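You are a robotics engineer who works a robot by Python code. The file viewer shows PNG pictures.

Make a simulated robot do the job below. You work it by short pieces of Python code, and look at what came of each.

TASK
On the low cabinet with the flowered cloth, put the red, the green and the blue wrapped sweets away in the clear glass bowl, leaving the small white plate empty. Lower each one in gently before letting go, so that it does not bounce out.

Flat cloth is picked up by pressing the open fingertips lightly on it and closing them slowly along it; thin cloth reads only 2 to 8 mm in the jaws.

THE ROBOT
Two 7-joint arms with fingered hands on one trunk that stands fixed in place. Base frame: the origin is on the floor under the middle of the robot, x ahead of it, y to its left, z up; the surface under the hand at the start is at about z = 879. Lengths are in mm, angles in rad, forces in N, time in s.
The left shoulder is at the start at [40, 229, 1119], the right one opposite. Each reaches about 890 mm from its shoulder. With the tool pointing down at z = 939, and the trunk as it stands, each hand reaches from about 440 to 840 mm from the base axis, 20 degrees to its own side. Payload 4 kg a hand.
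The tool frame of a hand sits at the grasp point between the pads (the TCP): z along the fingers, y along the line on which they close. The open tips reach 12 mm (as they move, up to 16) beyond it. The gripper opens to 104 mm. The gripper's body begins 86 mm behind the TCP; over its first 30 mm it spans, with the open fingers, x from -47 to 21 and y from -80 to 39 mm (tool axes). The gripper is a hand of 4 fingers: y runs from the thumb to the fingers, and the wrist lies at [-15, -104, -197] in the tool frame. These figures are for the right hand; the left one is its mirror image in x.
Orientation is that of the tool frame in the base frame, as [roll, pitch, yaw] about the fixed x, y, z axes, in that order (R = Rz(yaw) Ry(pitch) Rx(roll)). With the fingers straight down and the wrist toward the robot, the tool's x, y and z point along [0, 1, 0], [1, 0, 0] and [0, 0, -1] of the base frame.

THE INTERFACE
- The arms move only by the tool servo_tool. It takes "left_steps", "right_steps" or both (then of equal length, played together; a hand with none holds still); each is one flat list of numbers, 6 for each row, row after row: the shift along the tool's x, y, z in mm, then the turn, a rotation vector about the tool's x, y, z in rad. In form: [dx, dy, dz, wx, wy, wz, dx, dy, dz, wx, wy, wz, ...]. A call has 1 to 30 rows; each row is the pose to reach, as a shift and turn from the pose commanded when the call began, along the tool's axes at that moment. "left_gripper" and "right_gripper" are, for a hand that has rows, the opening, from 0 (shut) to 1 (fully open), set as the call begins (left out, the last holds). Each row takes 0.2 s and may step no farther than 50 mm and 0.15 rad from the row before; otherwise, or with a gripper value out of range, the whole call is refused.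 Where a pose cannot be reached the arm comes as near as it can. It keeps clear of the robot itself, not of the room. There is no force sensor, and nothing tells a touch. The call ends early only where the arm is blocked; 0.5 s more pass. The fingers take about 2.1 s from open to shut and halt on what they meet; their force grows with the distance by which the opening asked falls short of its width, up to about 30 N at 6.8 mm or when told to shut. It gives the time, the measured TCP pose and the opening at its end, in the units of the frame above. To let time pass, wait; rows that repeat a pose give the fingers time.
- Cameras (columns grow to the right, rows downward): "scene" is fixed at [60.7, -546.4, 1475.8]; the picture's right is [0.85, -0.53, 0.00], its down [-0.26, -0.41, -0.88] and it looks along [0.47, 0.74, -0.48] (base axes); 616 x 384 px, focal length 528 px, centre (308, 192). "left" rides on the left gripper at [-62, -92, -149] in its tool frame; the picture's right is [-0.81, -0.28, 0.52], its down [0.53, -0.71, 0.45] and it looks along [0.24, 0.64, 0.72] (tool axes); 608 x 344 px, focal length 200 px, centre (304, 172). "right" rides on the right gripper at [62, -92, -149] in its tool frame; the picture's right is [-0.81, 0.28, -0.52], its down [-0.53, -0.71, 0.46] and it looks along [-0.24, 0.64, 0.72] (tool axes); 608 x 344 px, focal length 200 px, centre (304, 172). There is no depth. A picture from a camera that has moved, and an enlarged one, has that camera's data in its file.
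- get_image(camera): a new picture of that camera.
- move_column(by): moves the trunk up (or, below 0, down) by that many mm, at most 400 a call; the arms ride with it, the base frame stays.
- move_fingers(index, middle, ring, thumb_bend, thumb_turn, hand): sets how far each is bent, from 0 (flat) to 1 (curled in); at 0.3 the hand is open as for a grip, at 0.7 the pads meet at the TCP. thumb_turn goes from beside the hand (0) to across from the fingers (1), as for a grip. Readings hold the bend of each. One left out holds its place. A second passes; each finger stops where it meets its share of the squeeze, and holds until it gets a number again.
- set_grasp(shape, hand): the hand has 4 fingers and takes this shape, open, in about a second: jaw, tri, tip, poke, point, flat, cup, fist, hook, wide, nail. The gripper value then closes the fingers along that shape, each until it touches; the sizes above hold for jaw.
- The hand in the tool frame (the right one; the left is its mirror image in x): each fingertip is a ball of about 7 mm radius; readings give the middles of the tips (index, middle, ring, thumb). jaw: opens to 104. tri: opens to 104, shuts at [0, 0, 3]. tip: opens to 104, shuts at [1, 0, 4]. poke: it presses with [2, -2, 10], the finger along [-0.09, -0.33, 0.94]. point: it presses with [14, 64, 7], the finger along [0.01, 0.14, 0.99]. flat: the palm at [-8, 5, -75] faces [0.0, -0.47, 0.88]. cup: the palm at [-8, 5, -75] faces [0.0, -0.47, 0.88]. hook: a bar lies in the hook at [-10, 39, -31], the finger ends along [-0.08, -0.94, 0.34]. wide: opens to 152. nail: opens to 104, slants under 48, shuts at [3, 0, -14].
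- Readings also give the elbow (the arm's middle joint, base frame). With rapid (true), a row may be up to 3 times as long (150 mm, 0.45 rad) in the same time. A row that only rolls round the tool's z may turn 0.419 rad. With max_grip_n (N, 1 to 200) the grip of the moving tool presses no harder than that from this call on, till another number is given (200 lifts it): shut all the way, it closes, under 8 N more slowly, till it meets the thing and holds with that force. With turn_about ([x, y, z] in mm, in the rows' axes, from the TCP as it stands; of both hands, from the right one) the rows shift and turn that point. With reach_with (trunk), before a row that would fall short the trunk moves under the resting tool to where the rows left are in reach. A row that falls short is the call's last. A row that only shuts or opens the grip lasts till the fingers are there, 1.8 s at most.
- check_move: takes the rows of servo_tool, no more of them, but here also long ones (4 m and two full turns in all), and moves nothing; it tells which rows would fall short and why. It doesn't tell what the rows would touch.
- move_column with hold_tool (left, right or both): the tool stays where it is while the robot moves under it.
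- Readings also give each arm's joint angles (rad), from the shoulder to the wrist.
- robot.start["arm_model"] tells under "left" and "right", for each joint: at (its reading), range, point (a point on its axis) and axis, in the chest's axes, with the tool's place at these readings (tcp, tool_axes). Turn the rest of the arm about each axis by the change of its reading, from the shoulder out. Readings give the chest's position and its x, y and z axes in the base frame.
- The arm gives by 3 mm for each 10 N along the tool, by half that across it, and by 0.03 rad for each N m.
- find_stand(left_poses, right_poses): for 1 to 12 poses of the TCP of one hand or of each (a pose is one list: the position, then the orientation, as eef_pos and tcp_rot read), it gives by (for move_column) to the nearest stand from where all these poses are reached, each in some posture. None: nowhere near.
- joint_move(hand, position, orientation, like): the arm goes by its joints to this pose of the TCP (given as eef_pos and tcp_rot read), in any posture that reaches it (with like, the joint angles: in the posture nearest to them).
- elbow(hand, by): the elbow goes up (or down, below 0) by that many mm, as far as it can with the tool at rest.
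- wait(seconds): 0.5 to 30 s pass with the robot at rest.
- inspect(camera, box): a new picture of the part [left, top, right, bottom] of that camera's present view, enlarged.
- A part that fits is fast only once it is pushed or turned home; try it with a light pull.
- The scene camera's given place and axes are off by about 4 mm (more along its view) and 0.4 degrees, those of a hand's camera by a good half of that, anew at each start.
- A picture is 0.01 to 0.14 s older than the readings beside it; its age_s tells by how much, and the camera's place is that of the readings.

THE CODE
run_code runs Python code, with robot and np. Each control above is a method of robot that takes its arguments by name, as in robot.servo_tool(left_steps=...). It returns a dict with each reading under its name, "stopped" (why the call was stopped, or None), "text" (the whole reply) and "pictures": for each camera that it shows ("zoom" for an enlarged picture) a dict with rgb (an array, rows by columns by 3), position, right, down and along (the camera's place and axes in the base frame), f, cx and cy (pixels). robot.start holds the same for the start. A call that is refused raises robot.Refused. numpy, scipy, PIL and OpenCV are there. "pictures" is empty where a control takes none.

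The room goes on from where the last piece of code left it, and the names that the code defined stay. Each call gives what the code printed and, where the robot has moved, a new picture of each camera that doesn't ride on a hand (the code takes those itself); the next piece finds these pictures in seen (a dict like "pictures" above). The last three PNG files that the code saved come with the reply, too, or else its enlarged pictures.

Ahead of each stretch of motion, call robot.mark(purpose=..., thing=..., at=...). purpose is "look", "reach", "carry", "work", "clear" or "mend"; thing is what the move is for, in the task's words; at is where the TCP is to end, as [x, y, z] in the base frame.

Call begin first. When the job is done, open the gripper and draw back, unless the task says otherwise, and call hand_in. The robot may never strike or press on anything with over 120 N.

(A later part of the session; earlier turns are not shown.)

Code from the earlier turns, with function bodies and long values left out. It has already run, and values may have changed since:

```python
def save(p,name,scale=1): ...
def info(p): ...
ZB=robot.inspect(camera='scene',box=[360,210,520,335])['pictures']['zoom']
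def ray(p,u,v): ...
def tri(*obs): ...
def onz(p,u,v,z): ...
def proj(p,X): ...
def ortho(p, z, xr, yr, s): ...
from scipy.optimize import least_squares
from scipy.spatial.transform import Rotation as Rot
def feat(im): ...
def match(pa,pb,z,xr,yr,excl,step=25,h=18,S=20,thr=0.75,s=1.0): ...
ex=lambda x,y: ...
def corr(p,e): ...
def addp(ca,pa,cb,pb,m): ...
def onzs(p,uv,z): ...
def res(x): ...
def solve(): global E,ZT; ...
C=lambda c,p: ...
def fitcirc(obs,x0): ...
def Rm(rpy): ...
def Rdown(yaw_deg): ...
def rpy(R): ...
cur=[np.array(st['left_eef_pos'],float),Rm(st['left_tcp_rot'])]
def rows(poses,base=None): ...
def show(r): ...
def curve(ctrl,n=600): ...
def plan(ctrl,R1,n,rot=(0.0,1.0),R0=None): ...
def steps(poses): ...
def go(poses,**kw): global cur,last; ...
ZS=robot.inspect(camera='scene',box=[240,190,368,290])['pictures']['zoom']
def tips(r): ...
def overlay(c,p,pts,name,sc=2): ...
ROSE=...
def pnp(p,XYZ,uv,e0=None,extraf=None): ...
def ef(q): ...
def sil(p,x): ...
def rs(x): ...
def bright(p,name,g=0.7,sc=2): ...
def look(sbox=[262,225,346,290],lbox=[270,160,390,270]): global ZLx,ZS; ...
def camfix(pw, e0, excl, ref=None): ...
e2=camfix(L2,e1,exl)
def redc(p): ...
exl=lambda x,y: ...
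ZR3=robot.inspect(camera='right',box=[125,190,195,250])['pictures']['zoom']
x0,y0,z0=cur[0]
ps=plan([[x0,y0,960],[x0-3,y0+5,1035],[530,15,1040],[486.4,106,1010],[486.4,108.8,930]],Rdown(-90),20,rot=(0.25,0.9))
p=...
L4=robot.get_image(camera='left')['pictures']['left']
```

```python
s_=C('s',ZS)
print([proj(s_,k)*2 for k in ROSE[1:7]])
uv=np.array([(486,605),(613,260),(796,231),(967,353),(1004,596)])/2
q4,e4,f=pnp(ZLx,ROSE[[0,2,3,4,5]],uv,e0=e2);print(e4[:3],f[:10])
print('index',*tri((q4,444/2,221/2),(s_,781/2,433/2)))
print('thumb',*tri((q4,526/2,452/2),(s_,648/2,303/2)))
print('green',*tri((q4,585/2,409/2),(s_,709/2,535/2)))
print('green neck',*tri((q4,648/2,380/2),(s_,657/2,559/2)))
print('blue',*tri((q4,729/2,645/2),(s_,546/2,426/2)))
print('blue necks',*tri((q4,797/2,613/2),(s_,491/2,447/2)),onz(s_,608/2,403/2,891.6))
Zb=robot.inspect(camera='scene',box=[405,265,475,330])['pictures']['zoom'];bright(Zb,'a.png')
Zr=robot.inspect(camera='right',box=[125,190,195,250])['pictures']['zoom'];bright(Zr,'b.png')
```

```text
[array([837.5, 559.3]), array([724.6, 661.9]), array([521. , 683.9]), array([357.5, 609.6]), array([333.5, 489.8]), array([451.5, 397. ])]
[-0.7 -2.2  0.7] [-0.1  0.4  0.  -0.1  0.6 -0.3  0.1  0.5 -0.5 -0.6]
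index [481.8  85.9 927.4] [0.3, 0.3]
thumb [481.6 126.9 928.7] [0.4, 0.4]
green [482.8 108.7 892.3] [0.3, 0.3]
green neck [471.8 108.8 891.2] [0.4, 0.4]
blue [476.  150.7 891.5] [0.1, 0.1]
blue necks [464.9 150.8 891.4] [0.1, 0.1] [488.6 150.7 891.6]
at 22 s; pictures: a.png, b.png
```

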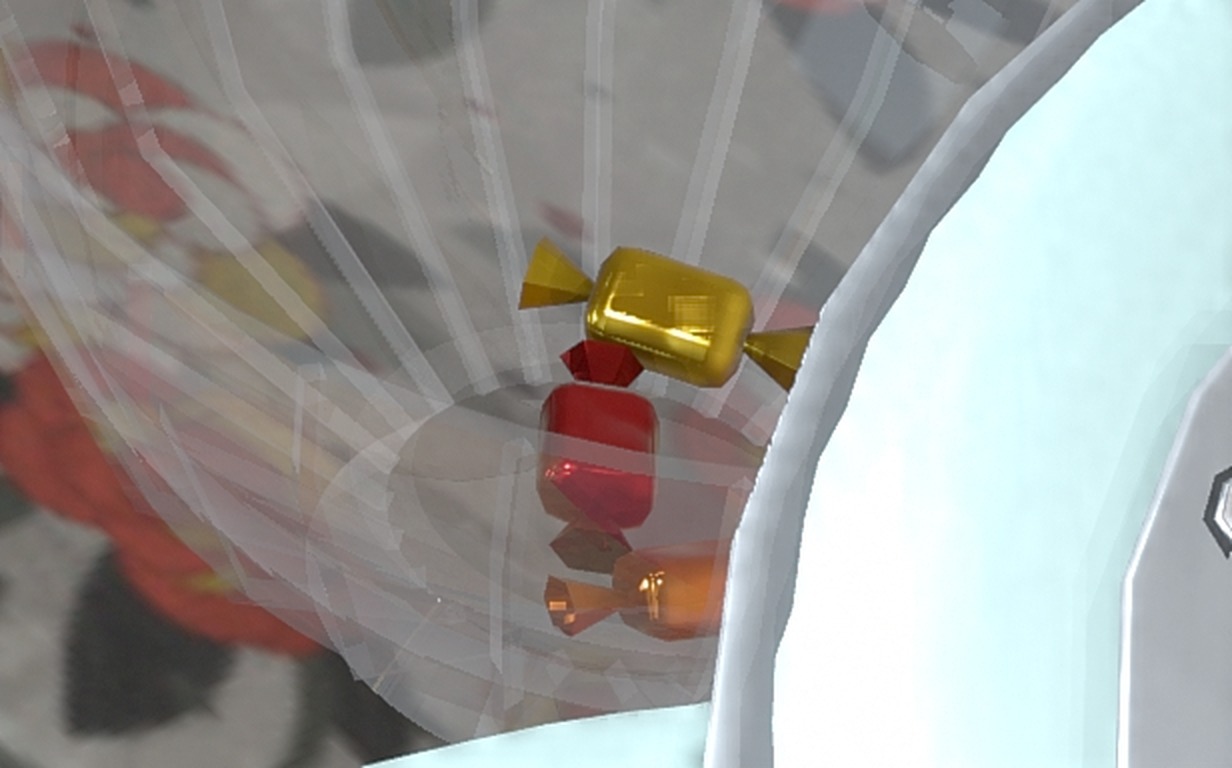

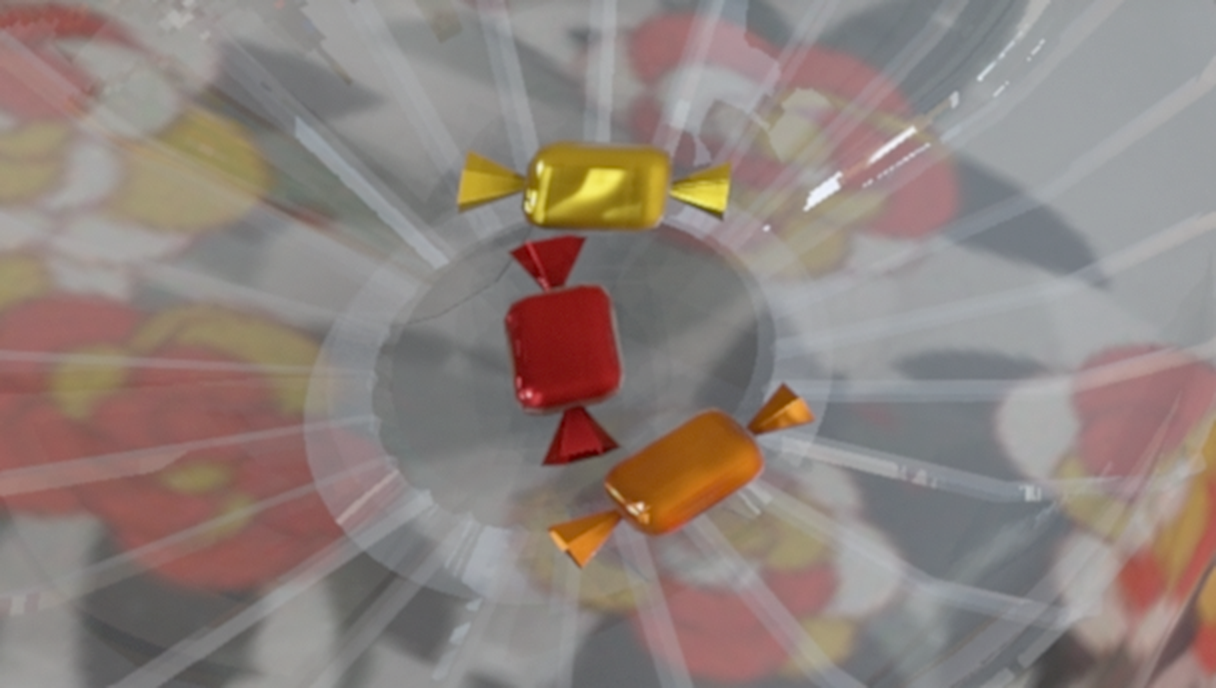

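```python
def Rt(yaw,tilt): return Rdown(yaw)@Rot.from_euler('x',tilt,degrees=True).as_matrix()  # tilt>0: thumb higher
ps=plan([[487.8,110.9,918],[487.8,110.9,897.7]],Rt(-90,-3),5,rot=(0,0.8));print(steps(ps))
r=go(ps)
look([262,225,346,290])
```

```text
(np.float64(9.60460294153813), 0.017998707911191535)
{'stopped': None, 'time_s': 23.1, 'left_eef_pos': [485.2, 109.2, 900.1], 'left_tcp_rot': [3.09, -0.007, 0.004], 'left_grip_width': 26.2, 'left_shape': 'tip', 'left_bend': [0.6, 0.93, 0.95, 0.6, 1.0], 'left_fingertips': [[-0.3, 19.8, 4.5], [9.5, -3.9, -46.4], [25.4, -6.3, -55.1], [0.8, -20.6, 3.1]], 'left_elbow': [280.6, 455.2, 1019.1], 'left_joint angles': [1.115, 0.785, -1.028, 1.855, 1.703, -1.269, -0.634], 'chest position': [15.5, -0.3, 1120.6]}
tips base [[485.   89.2 896.6]
 [494.4 115.5 946.3]
 [510.2 118.4 955. ]
 [485.9 129.6 895.9]]
at 23 s; pictures: scene, a.png, b.png
```

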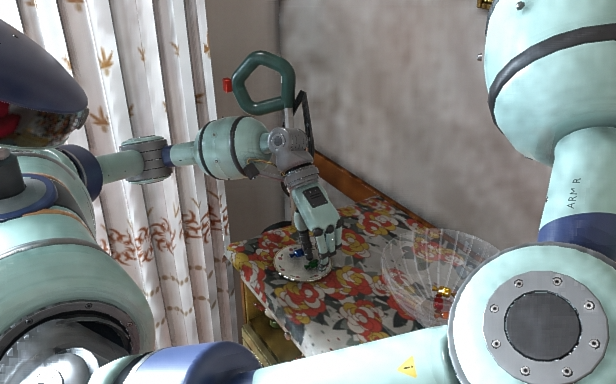

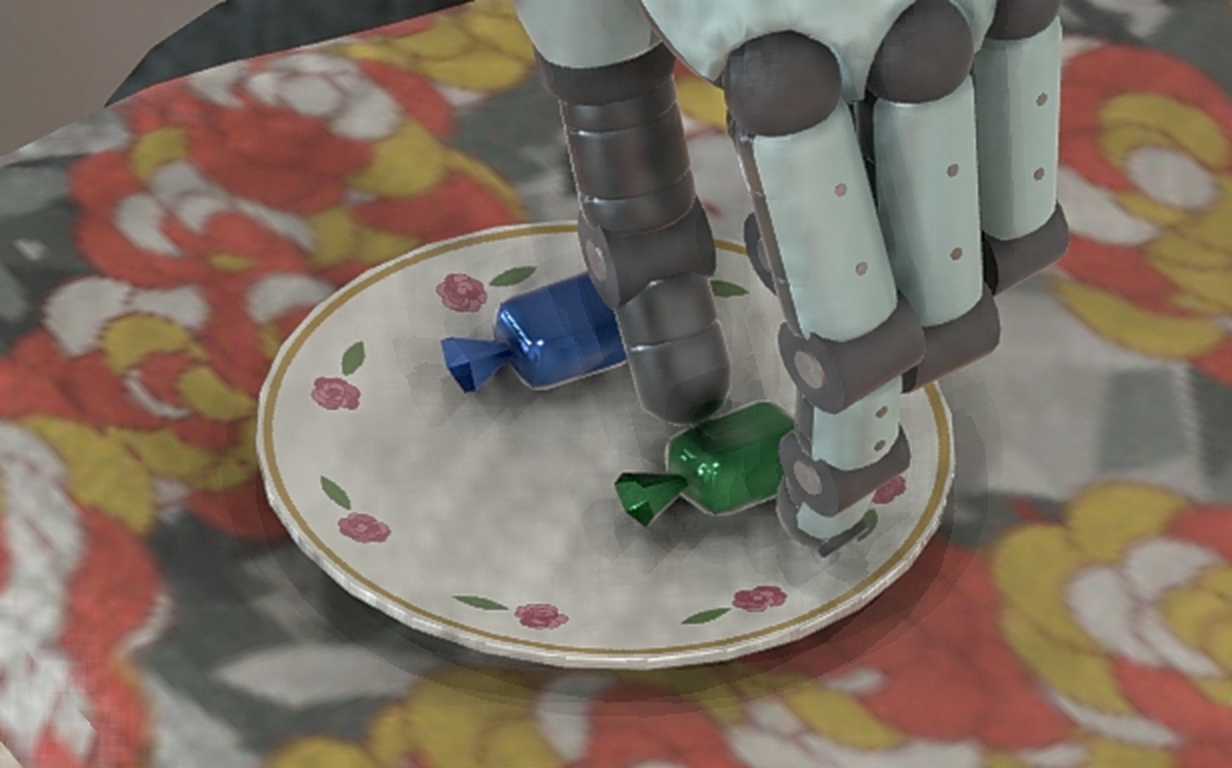

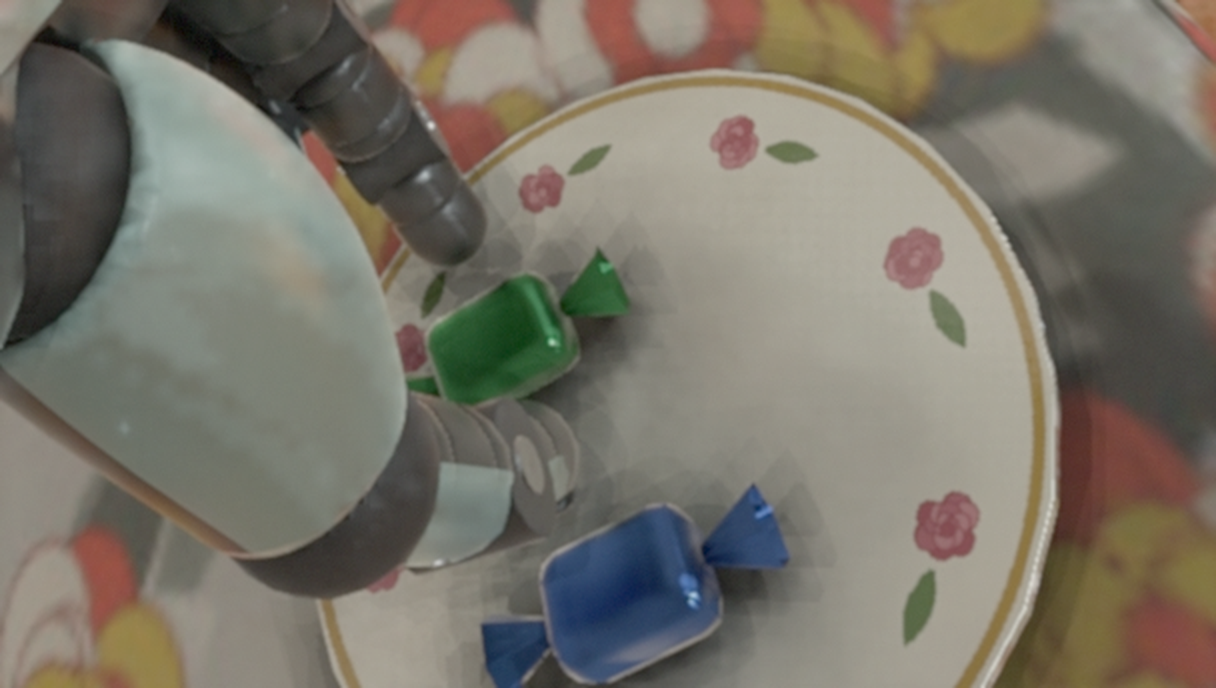

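```python
p=cur[0]+np.array([0,0.3,0.4])
r=go([(p,cur[1])]*5,left_gripper=0.0,max_grip_n=5)
if 8<r['left_grip_width']<19:
    robot.mark(purpose='carry',thing='green wrapped sweet',at=[570,-82,915])
    r=go([(p+[0,0,d],cur[1]) for d in (3,9,17,26,34,40)])
look([258,205,350,285])
```

```text
{'stopped': None, 'time_s': 24.7, 'left_eef_pos': [484.9, 108.5, 897.7], 'left_tcp_rot': [3.093, -0.003, 0.005], 'left_grip_width': 12.4, 'left_shape': 'tip', 'left_bend': [0.65, 0.96, 0.99, 0.66, 1.0], 'left_fingertips': [[-0.3, 12.8, 4.4], [9.6, -4.3, -51.6], [24.8, -7.0, -61.1], [0.2, -12.9, 3.2]], 'left_elbow': [282.6, 453.3, 1017.2], 'left_joint angles': [1.114, 0.785, -1.03, 1.855, 1.702, -1.269, -0.632], 'chest position': [15.8, -0.2, 1120.5]}
tips base [[484.7  95.5 893.9]
 [494.3 115.3 949.1]
 [509.5 118.6 958.5]
 [485.  121.2 893.9]]
{'stopped': None, 'time_s': 26.2, 'left_eef_pos': [486.4, 111.0, 940.3], 'left_tcp_rot': [3.091, -0.003, 0.001], 'left_grip_width': 11.9, 'left_shape': 'tip', 'left_bend': [0.64, 1.0, 1.0, 0.66, 1.0], 'left_fingertips': [[-0.3, 12.8, 4.4], [8.0, -2.7, -56.7], [26.7, -5.2, -64.9], [0.2, -12.9, 3.2]], 'left_elbow': [291.0, 451.9, 1031.6], 'left_joint angles': [1.182, 0.777, -0.993, 1.854, 1.749, -1.333, -0.59], 'chest position': [15.9, -0.3, 1120.5]}
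tips base [[ 486.1   98.   936.6]
 [ 494.2  116.6  996.8]
 [ 512.9  119.5 1004.9]
 [ 486.6  123.7  936.5]]
at 26 s; pictures: scene, a.png, b.png
```

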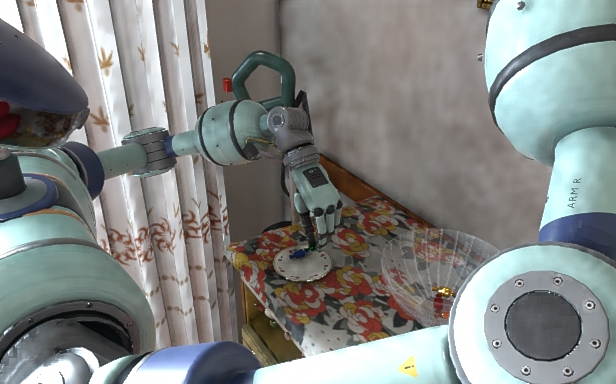

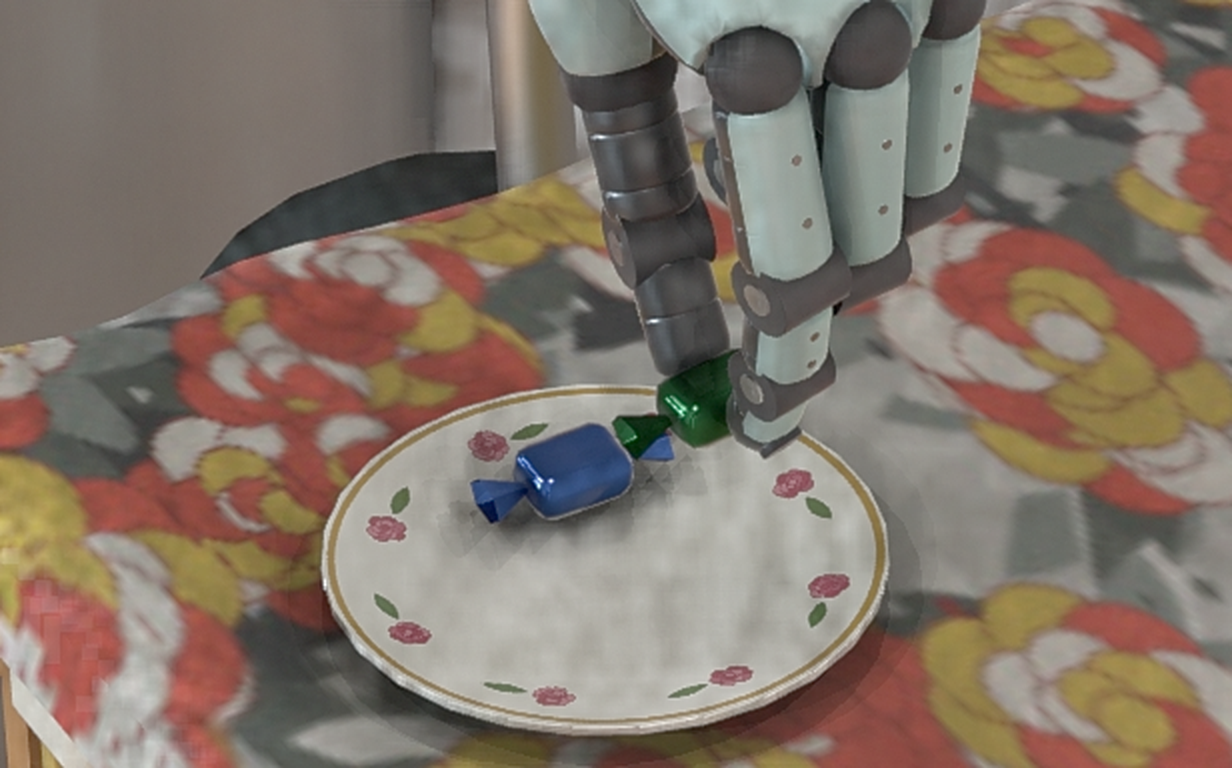

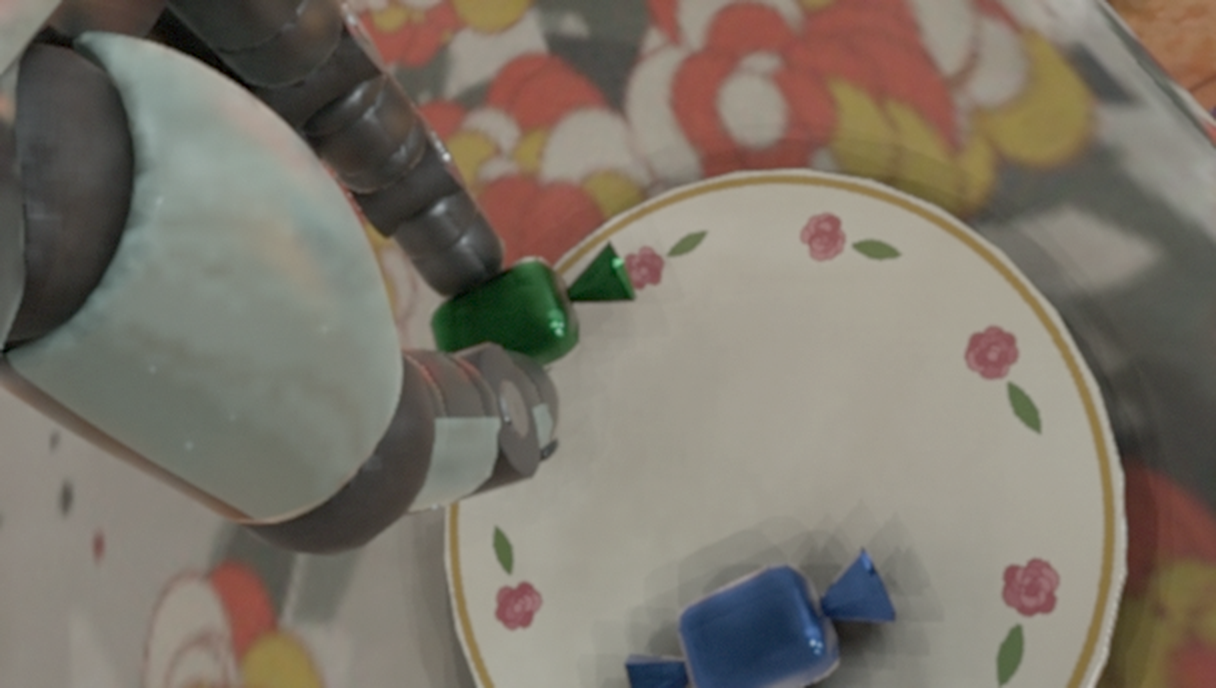

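```python
sb=C('s',Zb);rb=C('r',Zr)
redb=tri((sb,598/2,456/2),(rb,564/2,347/2));print('red',*redb)
print('red necks',onz(rb,553/2,289/2,redb[0][2]),onz(rb,575/2,407/2,redb[0][2]))
print('yellow',*tri((sb,669/2,317/2),(rb,597/2,186/2)))
BC=np.array([588.3,-102.8])
def ribprof(p,uvs,z0=894):
    P=onz(p,*uvs[0],z0);az=np.arctan2(P[1]-BC[1],P[0]-BC[0]);n=np.array([-np.sin(az),np.cos(az),0]);out=[]
    for uv in uvs:
        o,d=ray(p,*uv);t=((np.r_[BC,0]-o)@n)/(d@n);X=o+t*d;out.append([np.hypot(*(X[:2]-BC)),X[2]])
    return round(np.degrees(az)),np.array(out)
print(ribprof(sb,np.array([(440,402),(305,205),(240,92)])/2))
print(ribprof(sb,np.array([(408,425),(148,142)])/2))
print(ribprof(rb,np.array([(445,265),(300,125)])/2))
# kink circle and rim from the first wide enlargement
kS=np.array([(312,257),(375,402),(420,388),(472,368),(535,357),(607,352),(680,356),(752,375)])/2
print(fitcirc([(C('s',ZB),kS[1:])],[588,-103,930,70]))
def f2(x):
    P=onzs(C('s',ZB),kS[1:],x[0]);return np.hypot(P[:,0]-BC[0],P[:,1]-BC[1])-x[1]
s=least_squares(f2,[930,70]);print(s.x,s.fun)
s_=C('s',ZS)
uv=np.array([(518,604),(644,268),(823,236),(991,352),(1031,587)])/2
q5,e5,f=pnp(ZLx,ROSE[[0,2,3,4,5]],uv,e0=e4)
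g=tri((q5,507/2,320/2),(s_,712/2,398/2));print('green held',*g,cur[0],cur[1].T@(g[0]-cur[0]))
```

```text
red [589.6 -98.1 899.1] [0.8, 0.8]
red necks [596.9 -89.5 899.1] [ 581.  -105.5  899.1]
yellow [615.6 -84.9 902.8] [0.9, 0.9]
(98, array([[ 28.6, 894. ],
       [ 55.2, 913. ],
       [ 68.6, 925.3]]))
(113, array([[ 29.4, 894. ],
       [ 72.4, 924.6]]))
(80, array([[ 31.3, 894. ],
       [ 59.4, 916. ]]))
(array([  57.5, -550.3, 1478.7,    0. ]), array([0., 0., 0., 0., 0., 0., 0.]))
[923.6  71.5] [ 3.  -2.1 -3.1 -3.6 -1.4  2.5  4.6]
green held [481.1 107.9 932. ] [0.2, 0.2] [487.8 111.2 938.1] [-6.7  3.   6.3]
at 26 s; pictures: none, as the robot has not moved
```

```python
def bowl_sd(P):
    r=np.hypot(P[...,0]-BC[0],P[...,1]-BC[1]);z=P[...,2];a=np.radians(37)
    return np.minimum(z-896,(z-896)*np.cos(a)-(r-27.5)*np.sin(a))
def frame(ax,up=(0,0,1)):
    x=np.array(ax,float);x/=np.linalg.norm(x);y=np.cross(up,x);y/=np.linalg.norm(y);return np.c_[x,y,np.cross(x,y)]
def box_sd(Q,h,r):
    q=np.abs(Q)-(np.array(h)-r);return np.linalg.norm(np.maximum(q,0),axis=-1)+np.minimum(q.max(-1),0)-r
def sweet_sd(P,c,R):
    Q=(P-c)@R;d=box_sd(Q,(11,8,5.8),4)
    Q2=Q.copy();Q2[...,0]=np.abs(Q2[...,0])-17
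    return np.minimum(d,box_sd(Q2,(3.5,5,3.5),2))
def upn(c,a=37):
    d=BC-np.array(c[:2]);d/=np.linalg.norm(d);return np.r_[d*np.sin(np.radians(a)),np.cos(np.radians(a))]
YEL=np.array([613,-87.9,905.6]);ORG=np.array([577.1,-130.2,905.4])
others=[(YEL,frame((9.4,-21.1,2),upn(YEL))),(ORG,frame((22.4,-9.8,.5),upn(ORG))),(np.array([587,-101.1,901.9]),frame((1,1,0)))]
def env(P):
    d=bowl_sd(P)
    for c,R in others:d=np.minimum(d,sweet_sd(P,c,R))
    return d
idx=np.array([[0,12.8,-3.3,7.3],[4,18,4.5,.5],[-4,18,4.5,.5],[0,24,-14,8.5],[0,18,-8,7.5],[0,36,-30,9]])
thb=np.array([[0,-13,-3.8,8],[4,-19,5.3,.5],[-4,-19,5.3,.5],[0,-22,-22,9.5],[0,-17,-12,8.5]])
F=np.vstack([idx,thb,idx+[0,7,0,0],thb+[0,-7,0,0]])
SW=np.array([[a,b,c,4] for a in(-7,0,7) for b in(-4,4) for c in(1.8,)]+[[a,b,0,2.5] for a in(-18,18) for b in(-3,3)])
def evalp(x,y,yaw,tilt):
    R=Rt(yaw,tilt);zs=np.arange(945,898,-0.5);c=np.c_[np.full_like(zs,x),np.full_like(zs,y),zs]
    df=(env(c[:,None]+(F[:,:3]@R.T)[None])-F[:,3]).min(1);ds=(env(c[:,None]+(SW[:,:3]@R.T)[None])-SW[:,3]).min(1)
    zf=zs[np.argmax(df<1.0)] if (df<1).any() else 898;zz=zs[np.argmax(ds<0.3)] if (ds<.3).any() else 898
    return max(zf,zz)+.5,zz
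def search(tilts,yaws):
    res_=[]
    for yaw in yaws:
        for tilt in tilts:
            best=None
            for x in np.arange(545,606,3.):
                for y in np.arange(-115,-55,3.):
                    if np.hypot(x-BC[0],y-BC[1])>46:continue
                    z,zz=evalp(x,y,yaw,tilt)
                    if best is None or z<best[0]:best=(z,zz,x,y)
            print(yaw,tilt,best)
search((0,10,20,30),(-105,-90,-75,-60,-45))
```

```text
-105 0 (np.float64(912.0), np.float64(911.5), np.float64(569.0), np.float64(-94.0))
-105 10 (np.float64(911.5), np.float64(911.0), np.float64(566.0), np.float64(-91.0))
-105 20 (np.float64(912.5), np.float64(910.5), np.float64(572.0), np.float64(-82.0))
-105 30 (np.float64(915.5), np.float64(914.0), np.float64(572.0), np.float64(-76.0))
-90 0 (np.float64(913.0), np.float64(912.5), np.float64(572.0), np.float64(-94.0))
-90 10 (np.float64(913.5), np.float64(913.0), np.float64(599.0), np.float64(-106.0))
-90 20 (np.float64(914.0), np.float64(913.0), np.float64(566.0), np.float64(-82.0))
-90 30 (np.float64(917.0), np.float64(916.5), np.float64(563.0), np.float64(-79.0))
-75 0 (np.float64(913.5), np.float64(913.0), np.float64(575.0), np.float64(-94.0))
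-75 10 (np.float64(913.0), np.float64(912.5), np.float64(599.0), np.float64(-109.0))
-75 20 (np.float64(915.0), np.float64(912.5), np.float64(563.0), np.float64(-85.0))
-75 30 (np.float64(918.0), np.float64(917.5), np.float64(599.0), np.float64(-91.0))
-60 0 (np.float64(914.0), np.float64(913.5), np.float64(572.0), np.float64(-100.0))
-60 10 (np.float64(913.0), np.float64(912.5), np.float64(593.0), np.float64(-112.0))
-60 20 (np.float64(915.0), np.float64(914.5), np.float64(587.0), np.float64(-106.0))
-60 30 (np.float64(918.5), np.float64(917.0), np.float64(554.0), np.float64(-85.0))
-45 0 (np.float64(913.5), np.float64(913.0), np.float64(575.0), np.float64(-97.0))
-45 10 (np.float64(912.5), np.float64(912.0), np.float64(596.0), np.float64(-109.0))
-45 20 (np.float64(915.0), np.float64(914.5), np.float64(584.0), np.float64(-109.0))
-45 30 (np.float64(918.5), np.float64(916.5), np.float64(551.0), np.float64(-88.0))
at 26 s; pictures: none, as the robot has not moved
```

```python
for a in [(565,-89,-95,8),(566,-90,-100,8),(564,-88,-100,10),(563,-86,-100,12),(566,-88,-100,10)]: print(a,evalp(*a))
robot.mark(purpose='carry',thing='green wrapped sweet',at=[571.5,-86.5,919])
x0,y0,z0=cur[0]
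ps=plan([[x0+2,y0-5,1000],[525,20,1040],[571,-84,1038],[571.5,-86.5,945]],Rt(-100,10),18,rot=(0.15,0.85));print(steps(ps))
for p,R in ps: print(p,round(np.hypot(p[0]-588.5,p[1]+103.5)),end='; ')
ck=robot.check_move(left_steps=rows(ps+[(np.array([571.5,-86.5,918]),Rt(-100,10))]));print(ck['text'])
if 'every row is in reach' in ck['text']:
    r=go(ps)
    L6=robot.get_image(camera='left')['pictures']['left']
    look([395,250,475,330],[255,150,405,280])
    ZR3=robot.inspect(camera='right',box=[110,180,195,250])['pictures']['zoom'];bright(ZR3,'c.png')
```

```text
(565, -89, -95, 8) (np.float64(915.0), np.float64(912.0))
(566, -90, -100, 8) (np.float64(913.0), np.float64(911.0))
(564, -88, -100, 10) (np.float64(914.0), np.float64(913.0))
(563, -86, -100, 12) (np.float64(915.0), np.float64(914.5))
(566, -88, -100, 10) (np.float64(913.5), np.float64(911.5))
(np.float64(26.51959365851536), 0.03376481489420579)
[487.9 110.9 940.9] 237; [488.3 109.9 949. ] 236; [489.5 107.1 961.3] 233; [491.9 101.1 976.6] 226; [496.3  90.4 992.8] 215; [ 503.    74.3 1007.2] 197; [ 511.4   54.1 1018.2] 175; [ 521.    31.4 1025.9] 151; [ 531.2    7.4 1031. ] 125; [ 541.6  -16.8 1033.4] 99; [ 551.8  -40.3 1030.6] 73; [ 560.6  -60.5 1020.1] 51; [ 566.4  -74.  1003.1] 37; [569.4 -81.2 984.8] 29; [570.8 -84.6 968.6] 26; [571.3 -85.9 955.9] 25; [571.5 -86.4 947.8] 24; [571.5 -86.5 945. ] 24; every row is in reach
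left fingertips at the last pose, as now bent (base frame): [[567.0, -98.0, 913.0], [576.0, -95.0, 976.0], [594.0, -97.0, 983.0], [572.0, -74.0, 918.0]]
{'stopped': None, 'time_s': 30.1, 'left_eef_pos': [569.5, -87.9, 945.3], 'left_tcp_rot': [-2.965, -0.002, -0.174], 'left_grip_width': 11.4, 'left_shape': 'tip', 'left_bend': [0.64, 1.0, 1.0, 0.66, 1.0], 'left_fingertips': [[-0.3, 12.8, 4.4], [8.0, -2.7, -56.7], [26.7, -5.2, -64.9], [-0.6, -13.4, 3.1]], 'left_elbow': [385.8, 216.5, 1094.4], 'left_joint angles': [1.473, 0.045, -1.22, 1.079, 1.62, -1.471, -0.742], 'chest position': [15.8, -0.2, 1117.6]}
tips base [[ 567.2  -99.5  938.7]
 [ 576.   -96.5 1001.6]
 [ 594.6  -98.7 1010.2]
 [ 571.3  -74.3  944.6]]
at 30 s; pictures: scene, a.png, b.png, c.png
```

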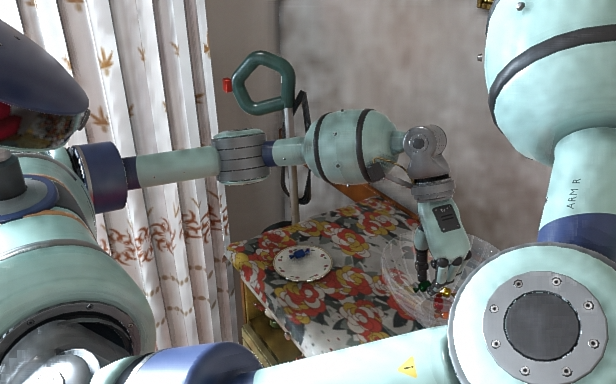

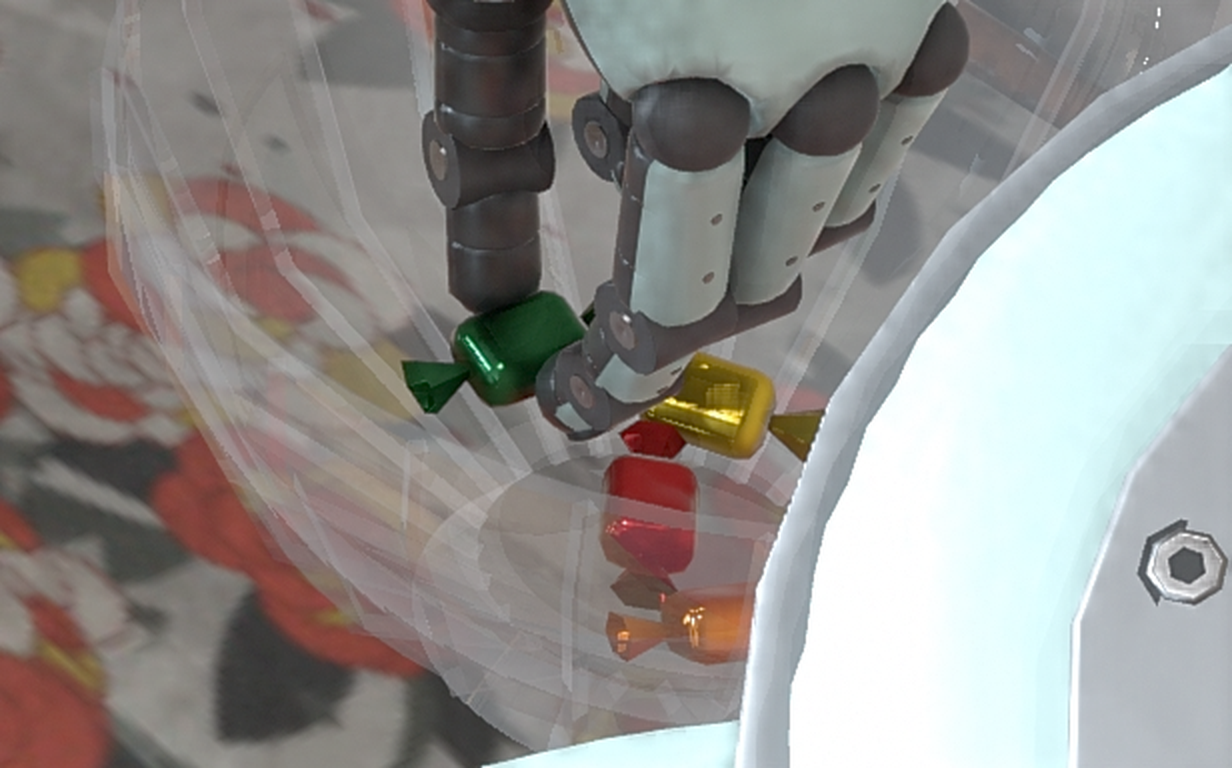

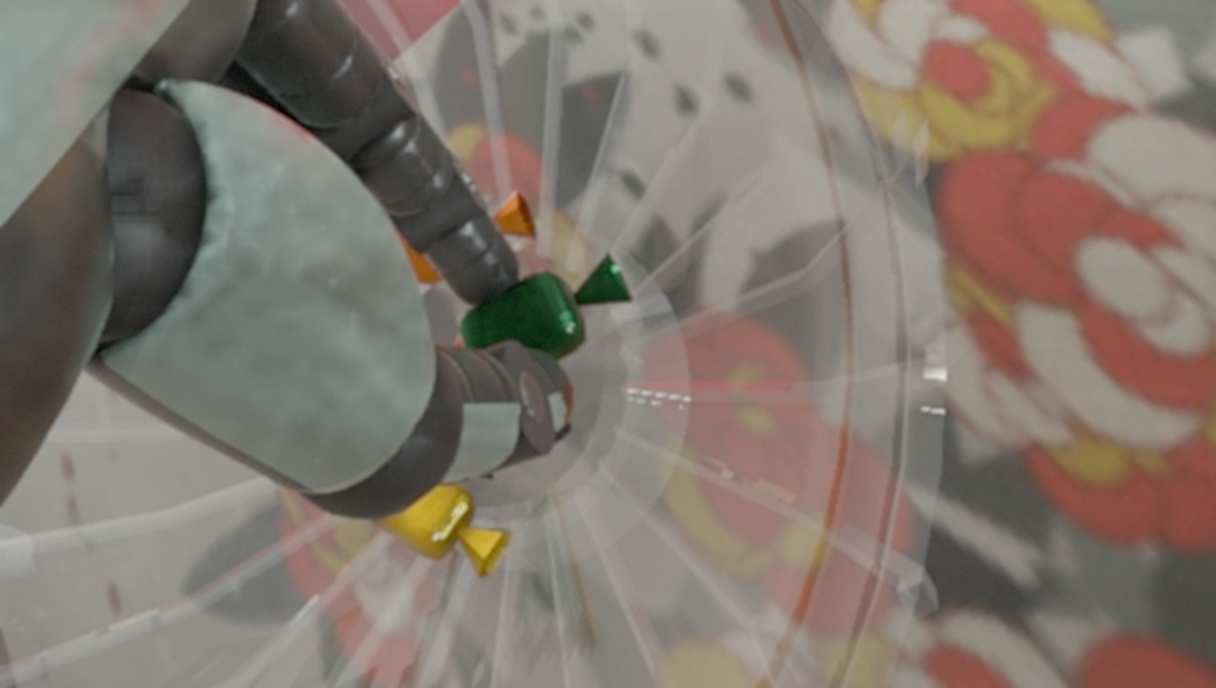

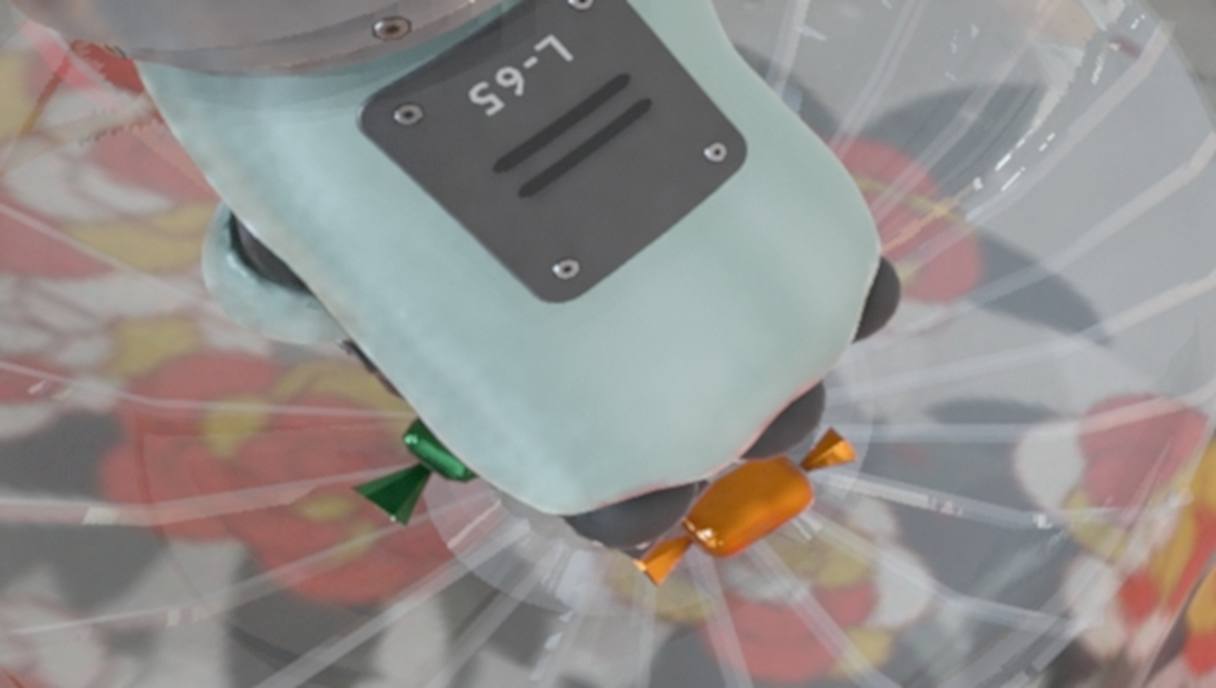

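```python
s_=C('s',ZS);r_=C('r',ZR3)
YN1=np.array([608.3,-77.3,904.5]);ON1=np.array([566.3,-125.4,905.]);ON2=np.array([588.7,-135.2,905.5])
q6,e6,f=pnp(ZLx,[YN1],[np.array([460,533])/2],e0=e4);print(e6[:3],f[:2])
r6,er,f=pnp(ZR3,[ON1,ON2],[np.array([688,538])/2,np.array([804,467])/2],e0=E[2]);print(er[:3],f[:4])
print('neck',*tri((q6,579/2,297/2),(s_,465/2,374/2),(r6,428/2,468/2)))
print('green',*tri((q6,523/2,322/2),(s_,521/2,349/2)))
print('index',*tri((q6,482/2,272/2),(s_,580/2,395/2)))
print('thumb',*tri((q6,532/2,385/2),(s_,495/2,268/2)))
print(proj(s_,[587,-101.1,901.9])*2,proj(s_,YEL)*2)
```

```text
[ 0.6 -2.1  0.7] [0.1 0. ]
[-0.5  0.3 -1.3] [-1.5  1.7  3.  -1.8]
neck [553.7 -86.6 937.1] [0.8, 0.6, 0.2]
green [563.8 -88.8 939.4] [0.6, 0.6]
index [ 565.  -101.8  938.3] [0.3, 0.3]
thumb [567.2 -76.8 946.5] [1.3, 1.3]
[647.5 516.4] [705.3 402.9]
at 30 s; pictures: none, as the robot has not moved
```

```python
p=cur[0]+[2.0,-0.5,-24.8]
ps=plan([p+[0,0,14],p],cur[1],6);print(steps(ps))
r=go(ps)
look([395,260,475,330],[255,150,405,280])
ZR3=robot.inspect(camera='right',box=[110,180,195,250])['pictures']['zoom'];bright(ZR3,'c.png')
```

```text
(np.float64(5.999294299025342), 3.3775035658444366e-17)
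{'stopped': None, 'time_s': 31.7, 'left_eef_pos': [571.6, -87.3, 922.3], 'left_tcp_rot': [-2.964, -0.002, -0.174], 'left_grip_width': 14.8, 'left_shape': 'tip', 'left_bend': [0.66, 1.0, 1.0, 0.66, 1.0], 'left_fingertips': [[-0.9, 12.0, 3.0], [8.0, -2.7, -56.7], [26.7, -5.2, -64.9], [-0.2, -13.6, 3.5]], 'left_elbow': [383.2, 216.4, 1082.2], 'left_joint angles': [1.435, 0.047, -1.23, 1.077, 1.597, -1.443, -0.761], 'chest position': [15.8, -0.3, 1117.6]}
tips base [[568.8 -98.3 917.2]
 [578.1 -95.9 978.6]
 [596.7 -98.2 987.2]
 [573.8 -73.5 921.3]]
at 32 s; pictures: scene, a.png, b.png, c.png
```

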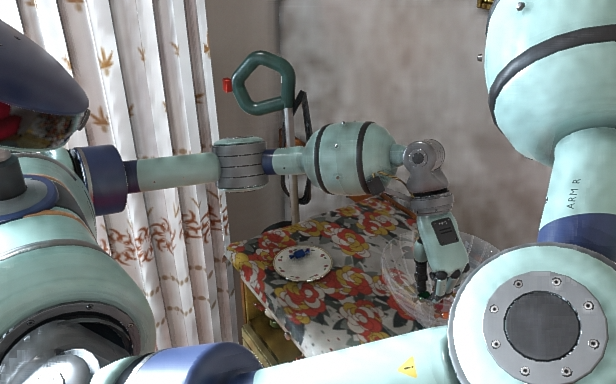

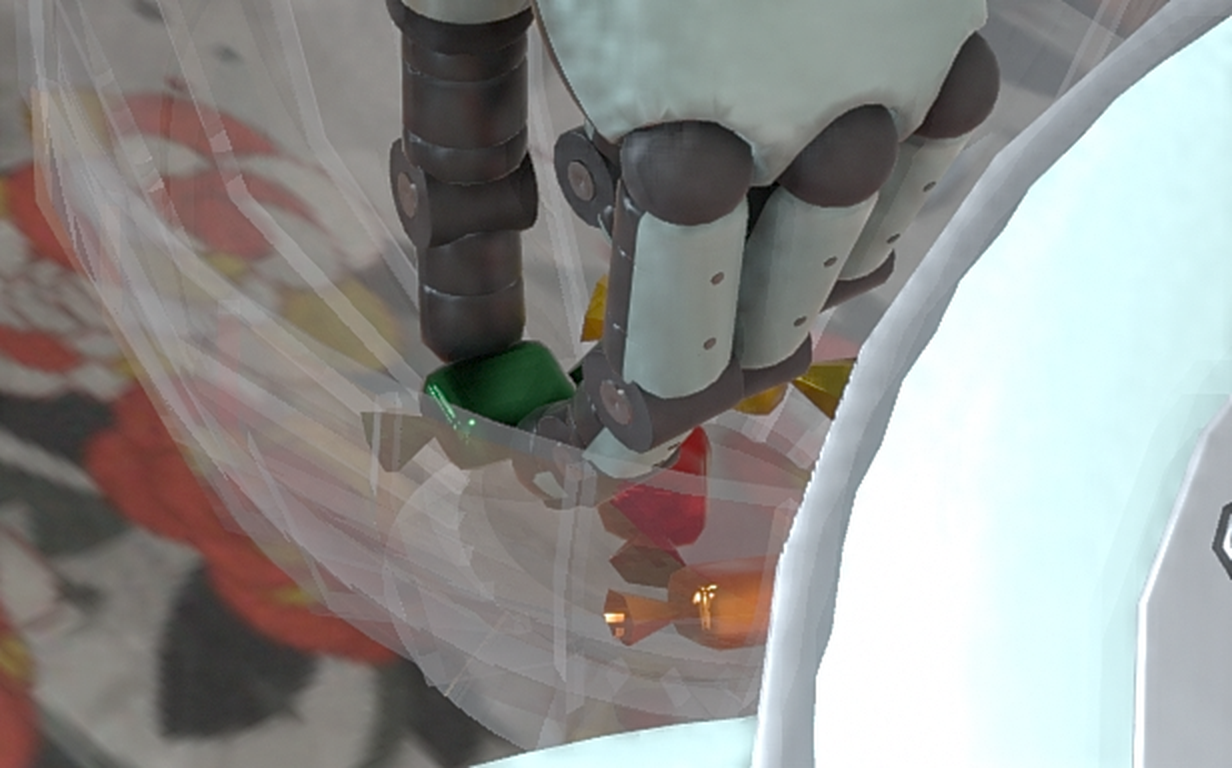

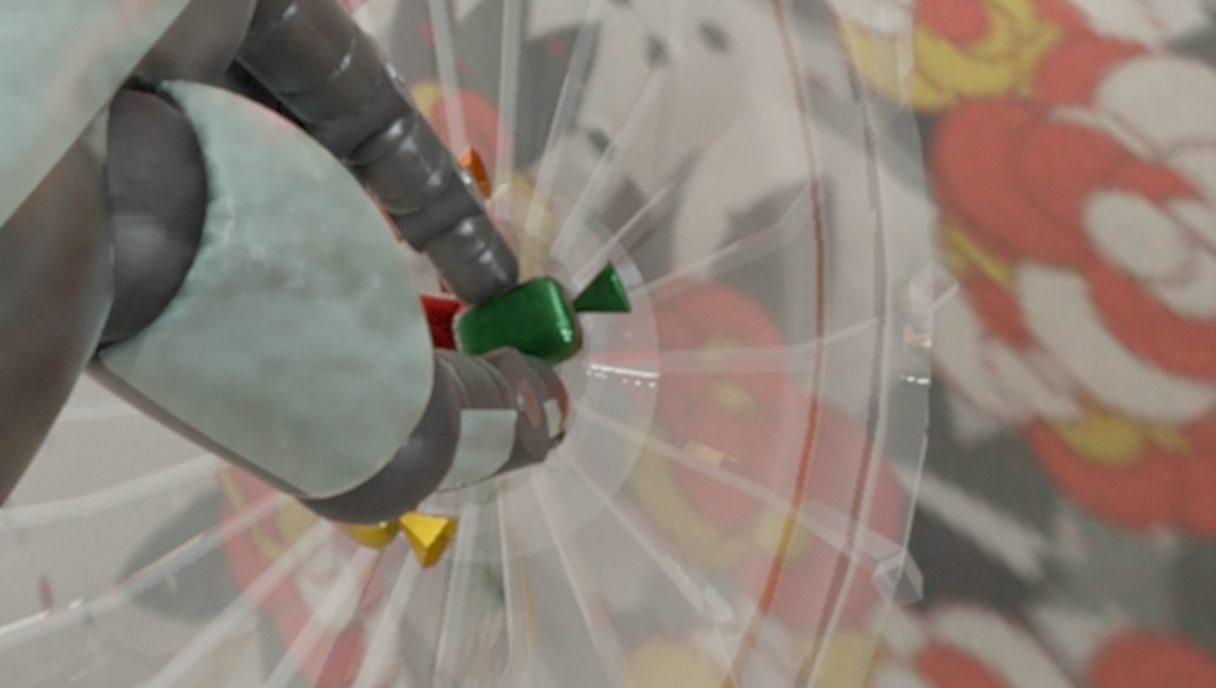

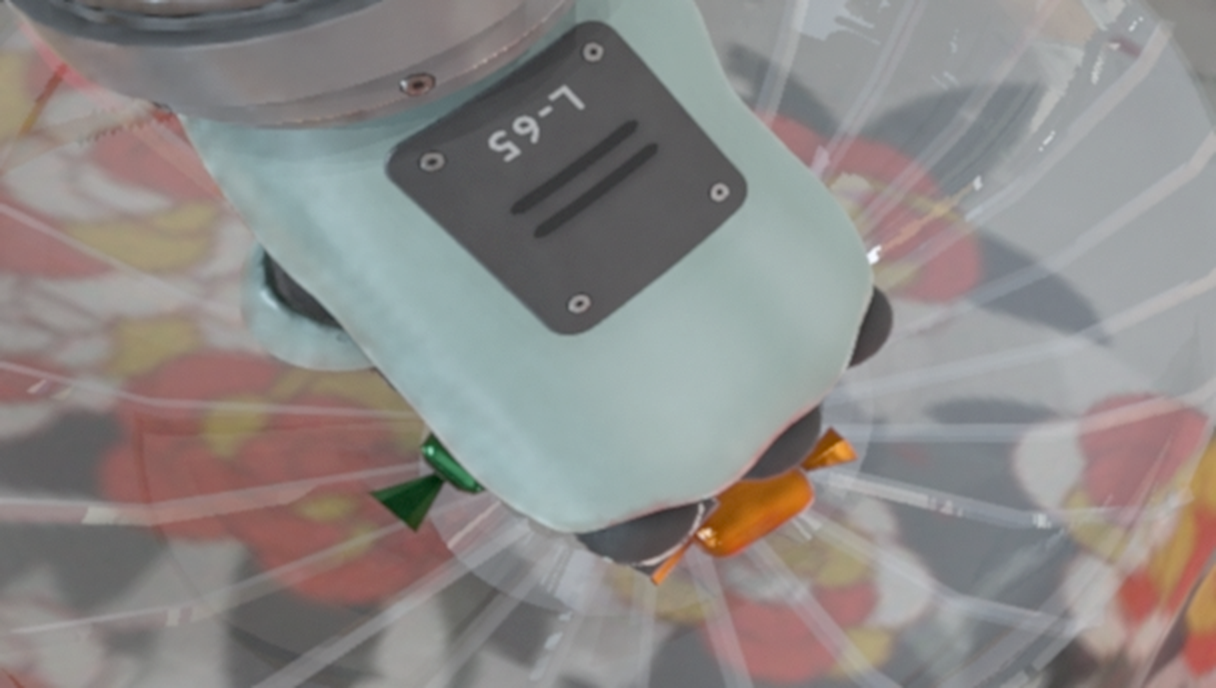

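```python
robot.mark(purpose='clear',thing='green wrapped sweet',at=[float(v) for v in cur[0]])
r=go([(cur[0].copy(),cur[1])],left_gripper=0.22)
look([395,260,475,330],[255,150,405,280])
ZR3=robot.inspect(camera='right',box=[110,180,195,250])['pictures']['zoom'];bright(ZR3,'c.png')
```

```text
{'stopped': None, 'time_s': 33.2, 'left_eef_pos': [571.5, -87.4, 922.7], 'left_tcp_rot': [-2.965, -0.002, -0.174], 'left_grip_width': 21.4, 'left_shape': 'tip', 'left_bend': [0.61, 0.96, 0.96, 0.62, 1.0], 'left_fingertips': [[-0.7, 17.1, 4.8], [8.4, -3.4, -52.1], [24.9, -6.8, -56.4], [-0.3, -18.9, 2.8]], 'left_elbow': [383.2, 216.4, 1082.2], 'left_joint angles': [1.435, 0.047, -1.23, 1.075, 1.597, -1.443, -0.763], 'chest position': [15.6, -0.2, 1117.6]}
tips base [[ 568.1 -103.   915. ]
 [ 578.7  -94.6  974.6]
 [ 595.4  -94.9  979.5]
 [ 574.5  -68.5  923.3]]
at 33 s; pictures: scene, a.png, b.png, c.png
```

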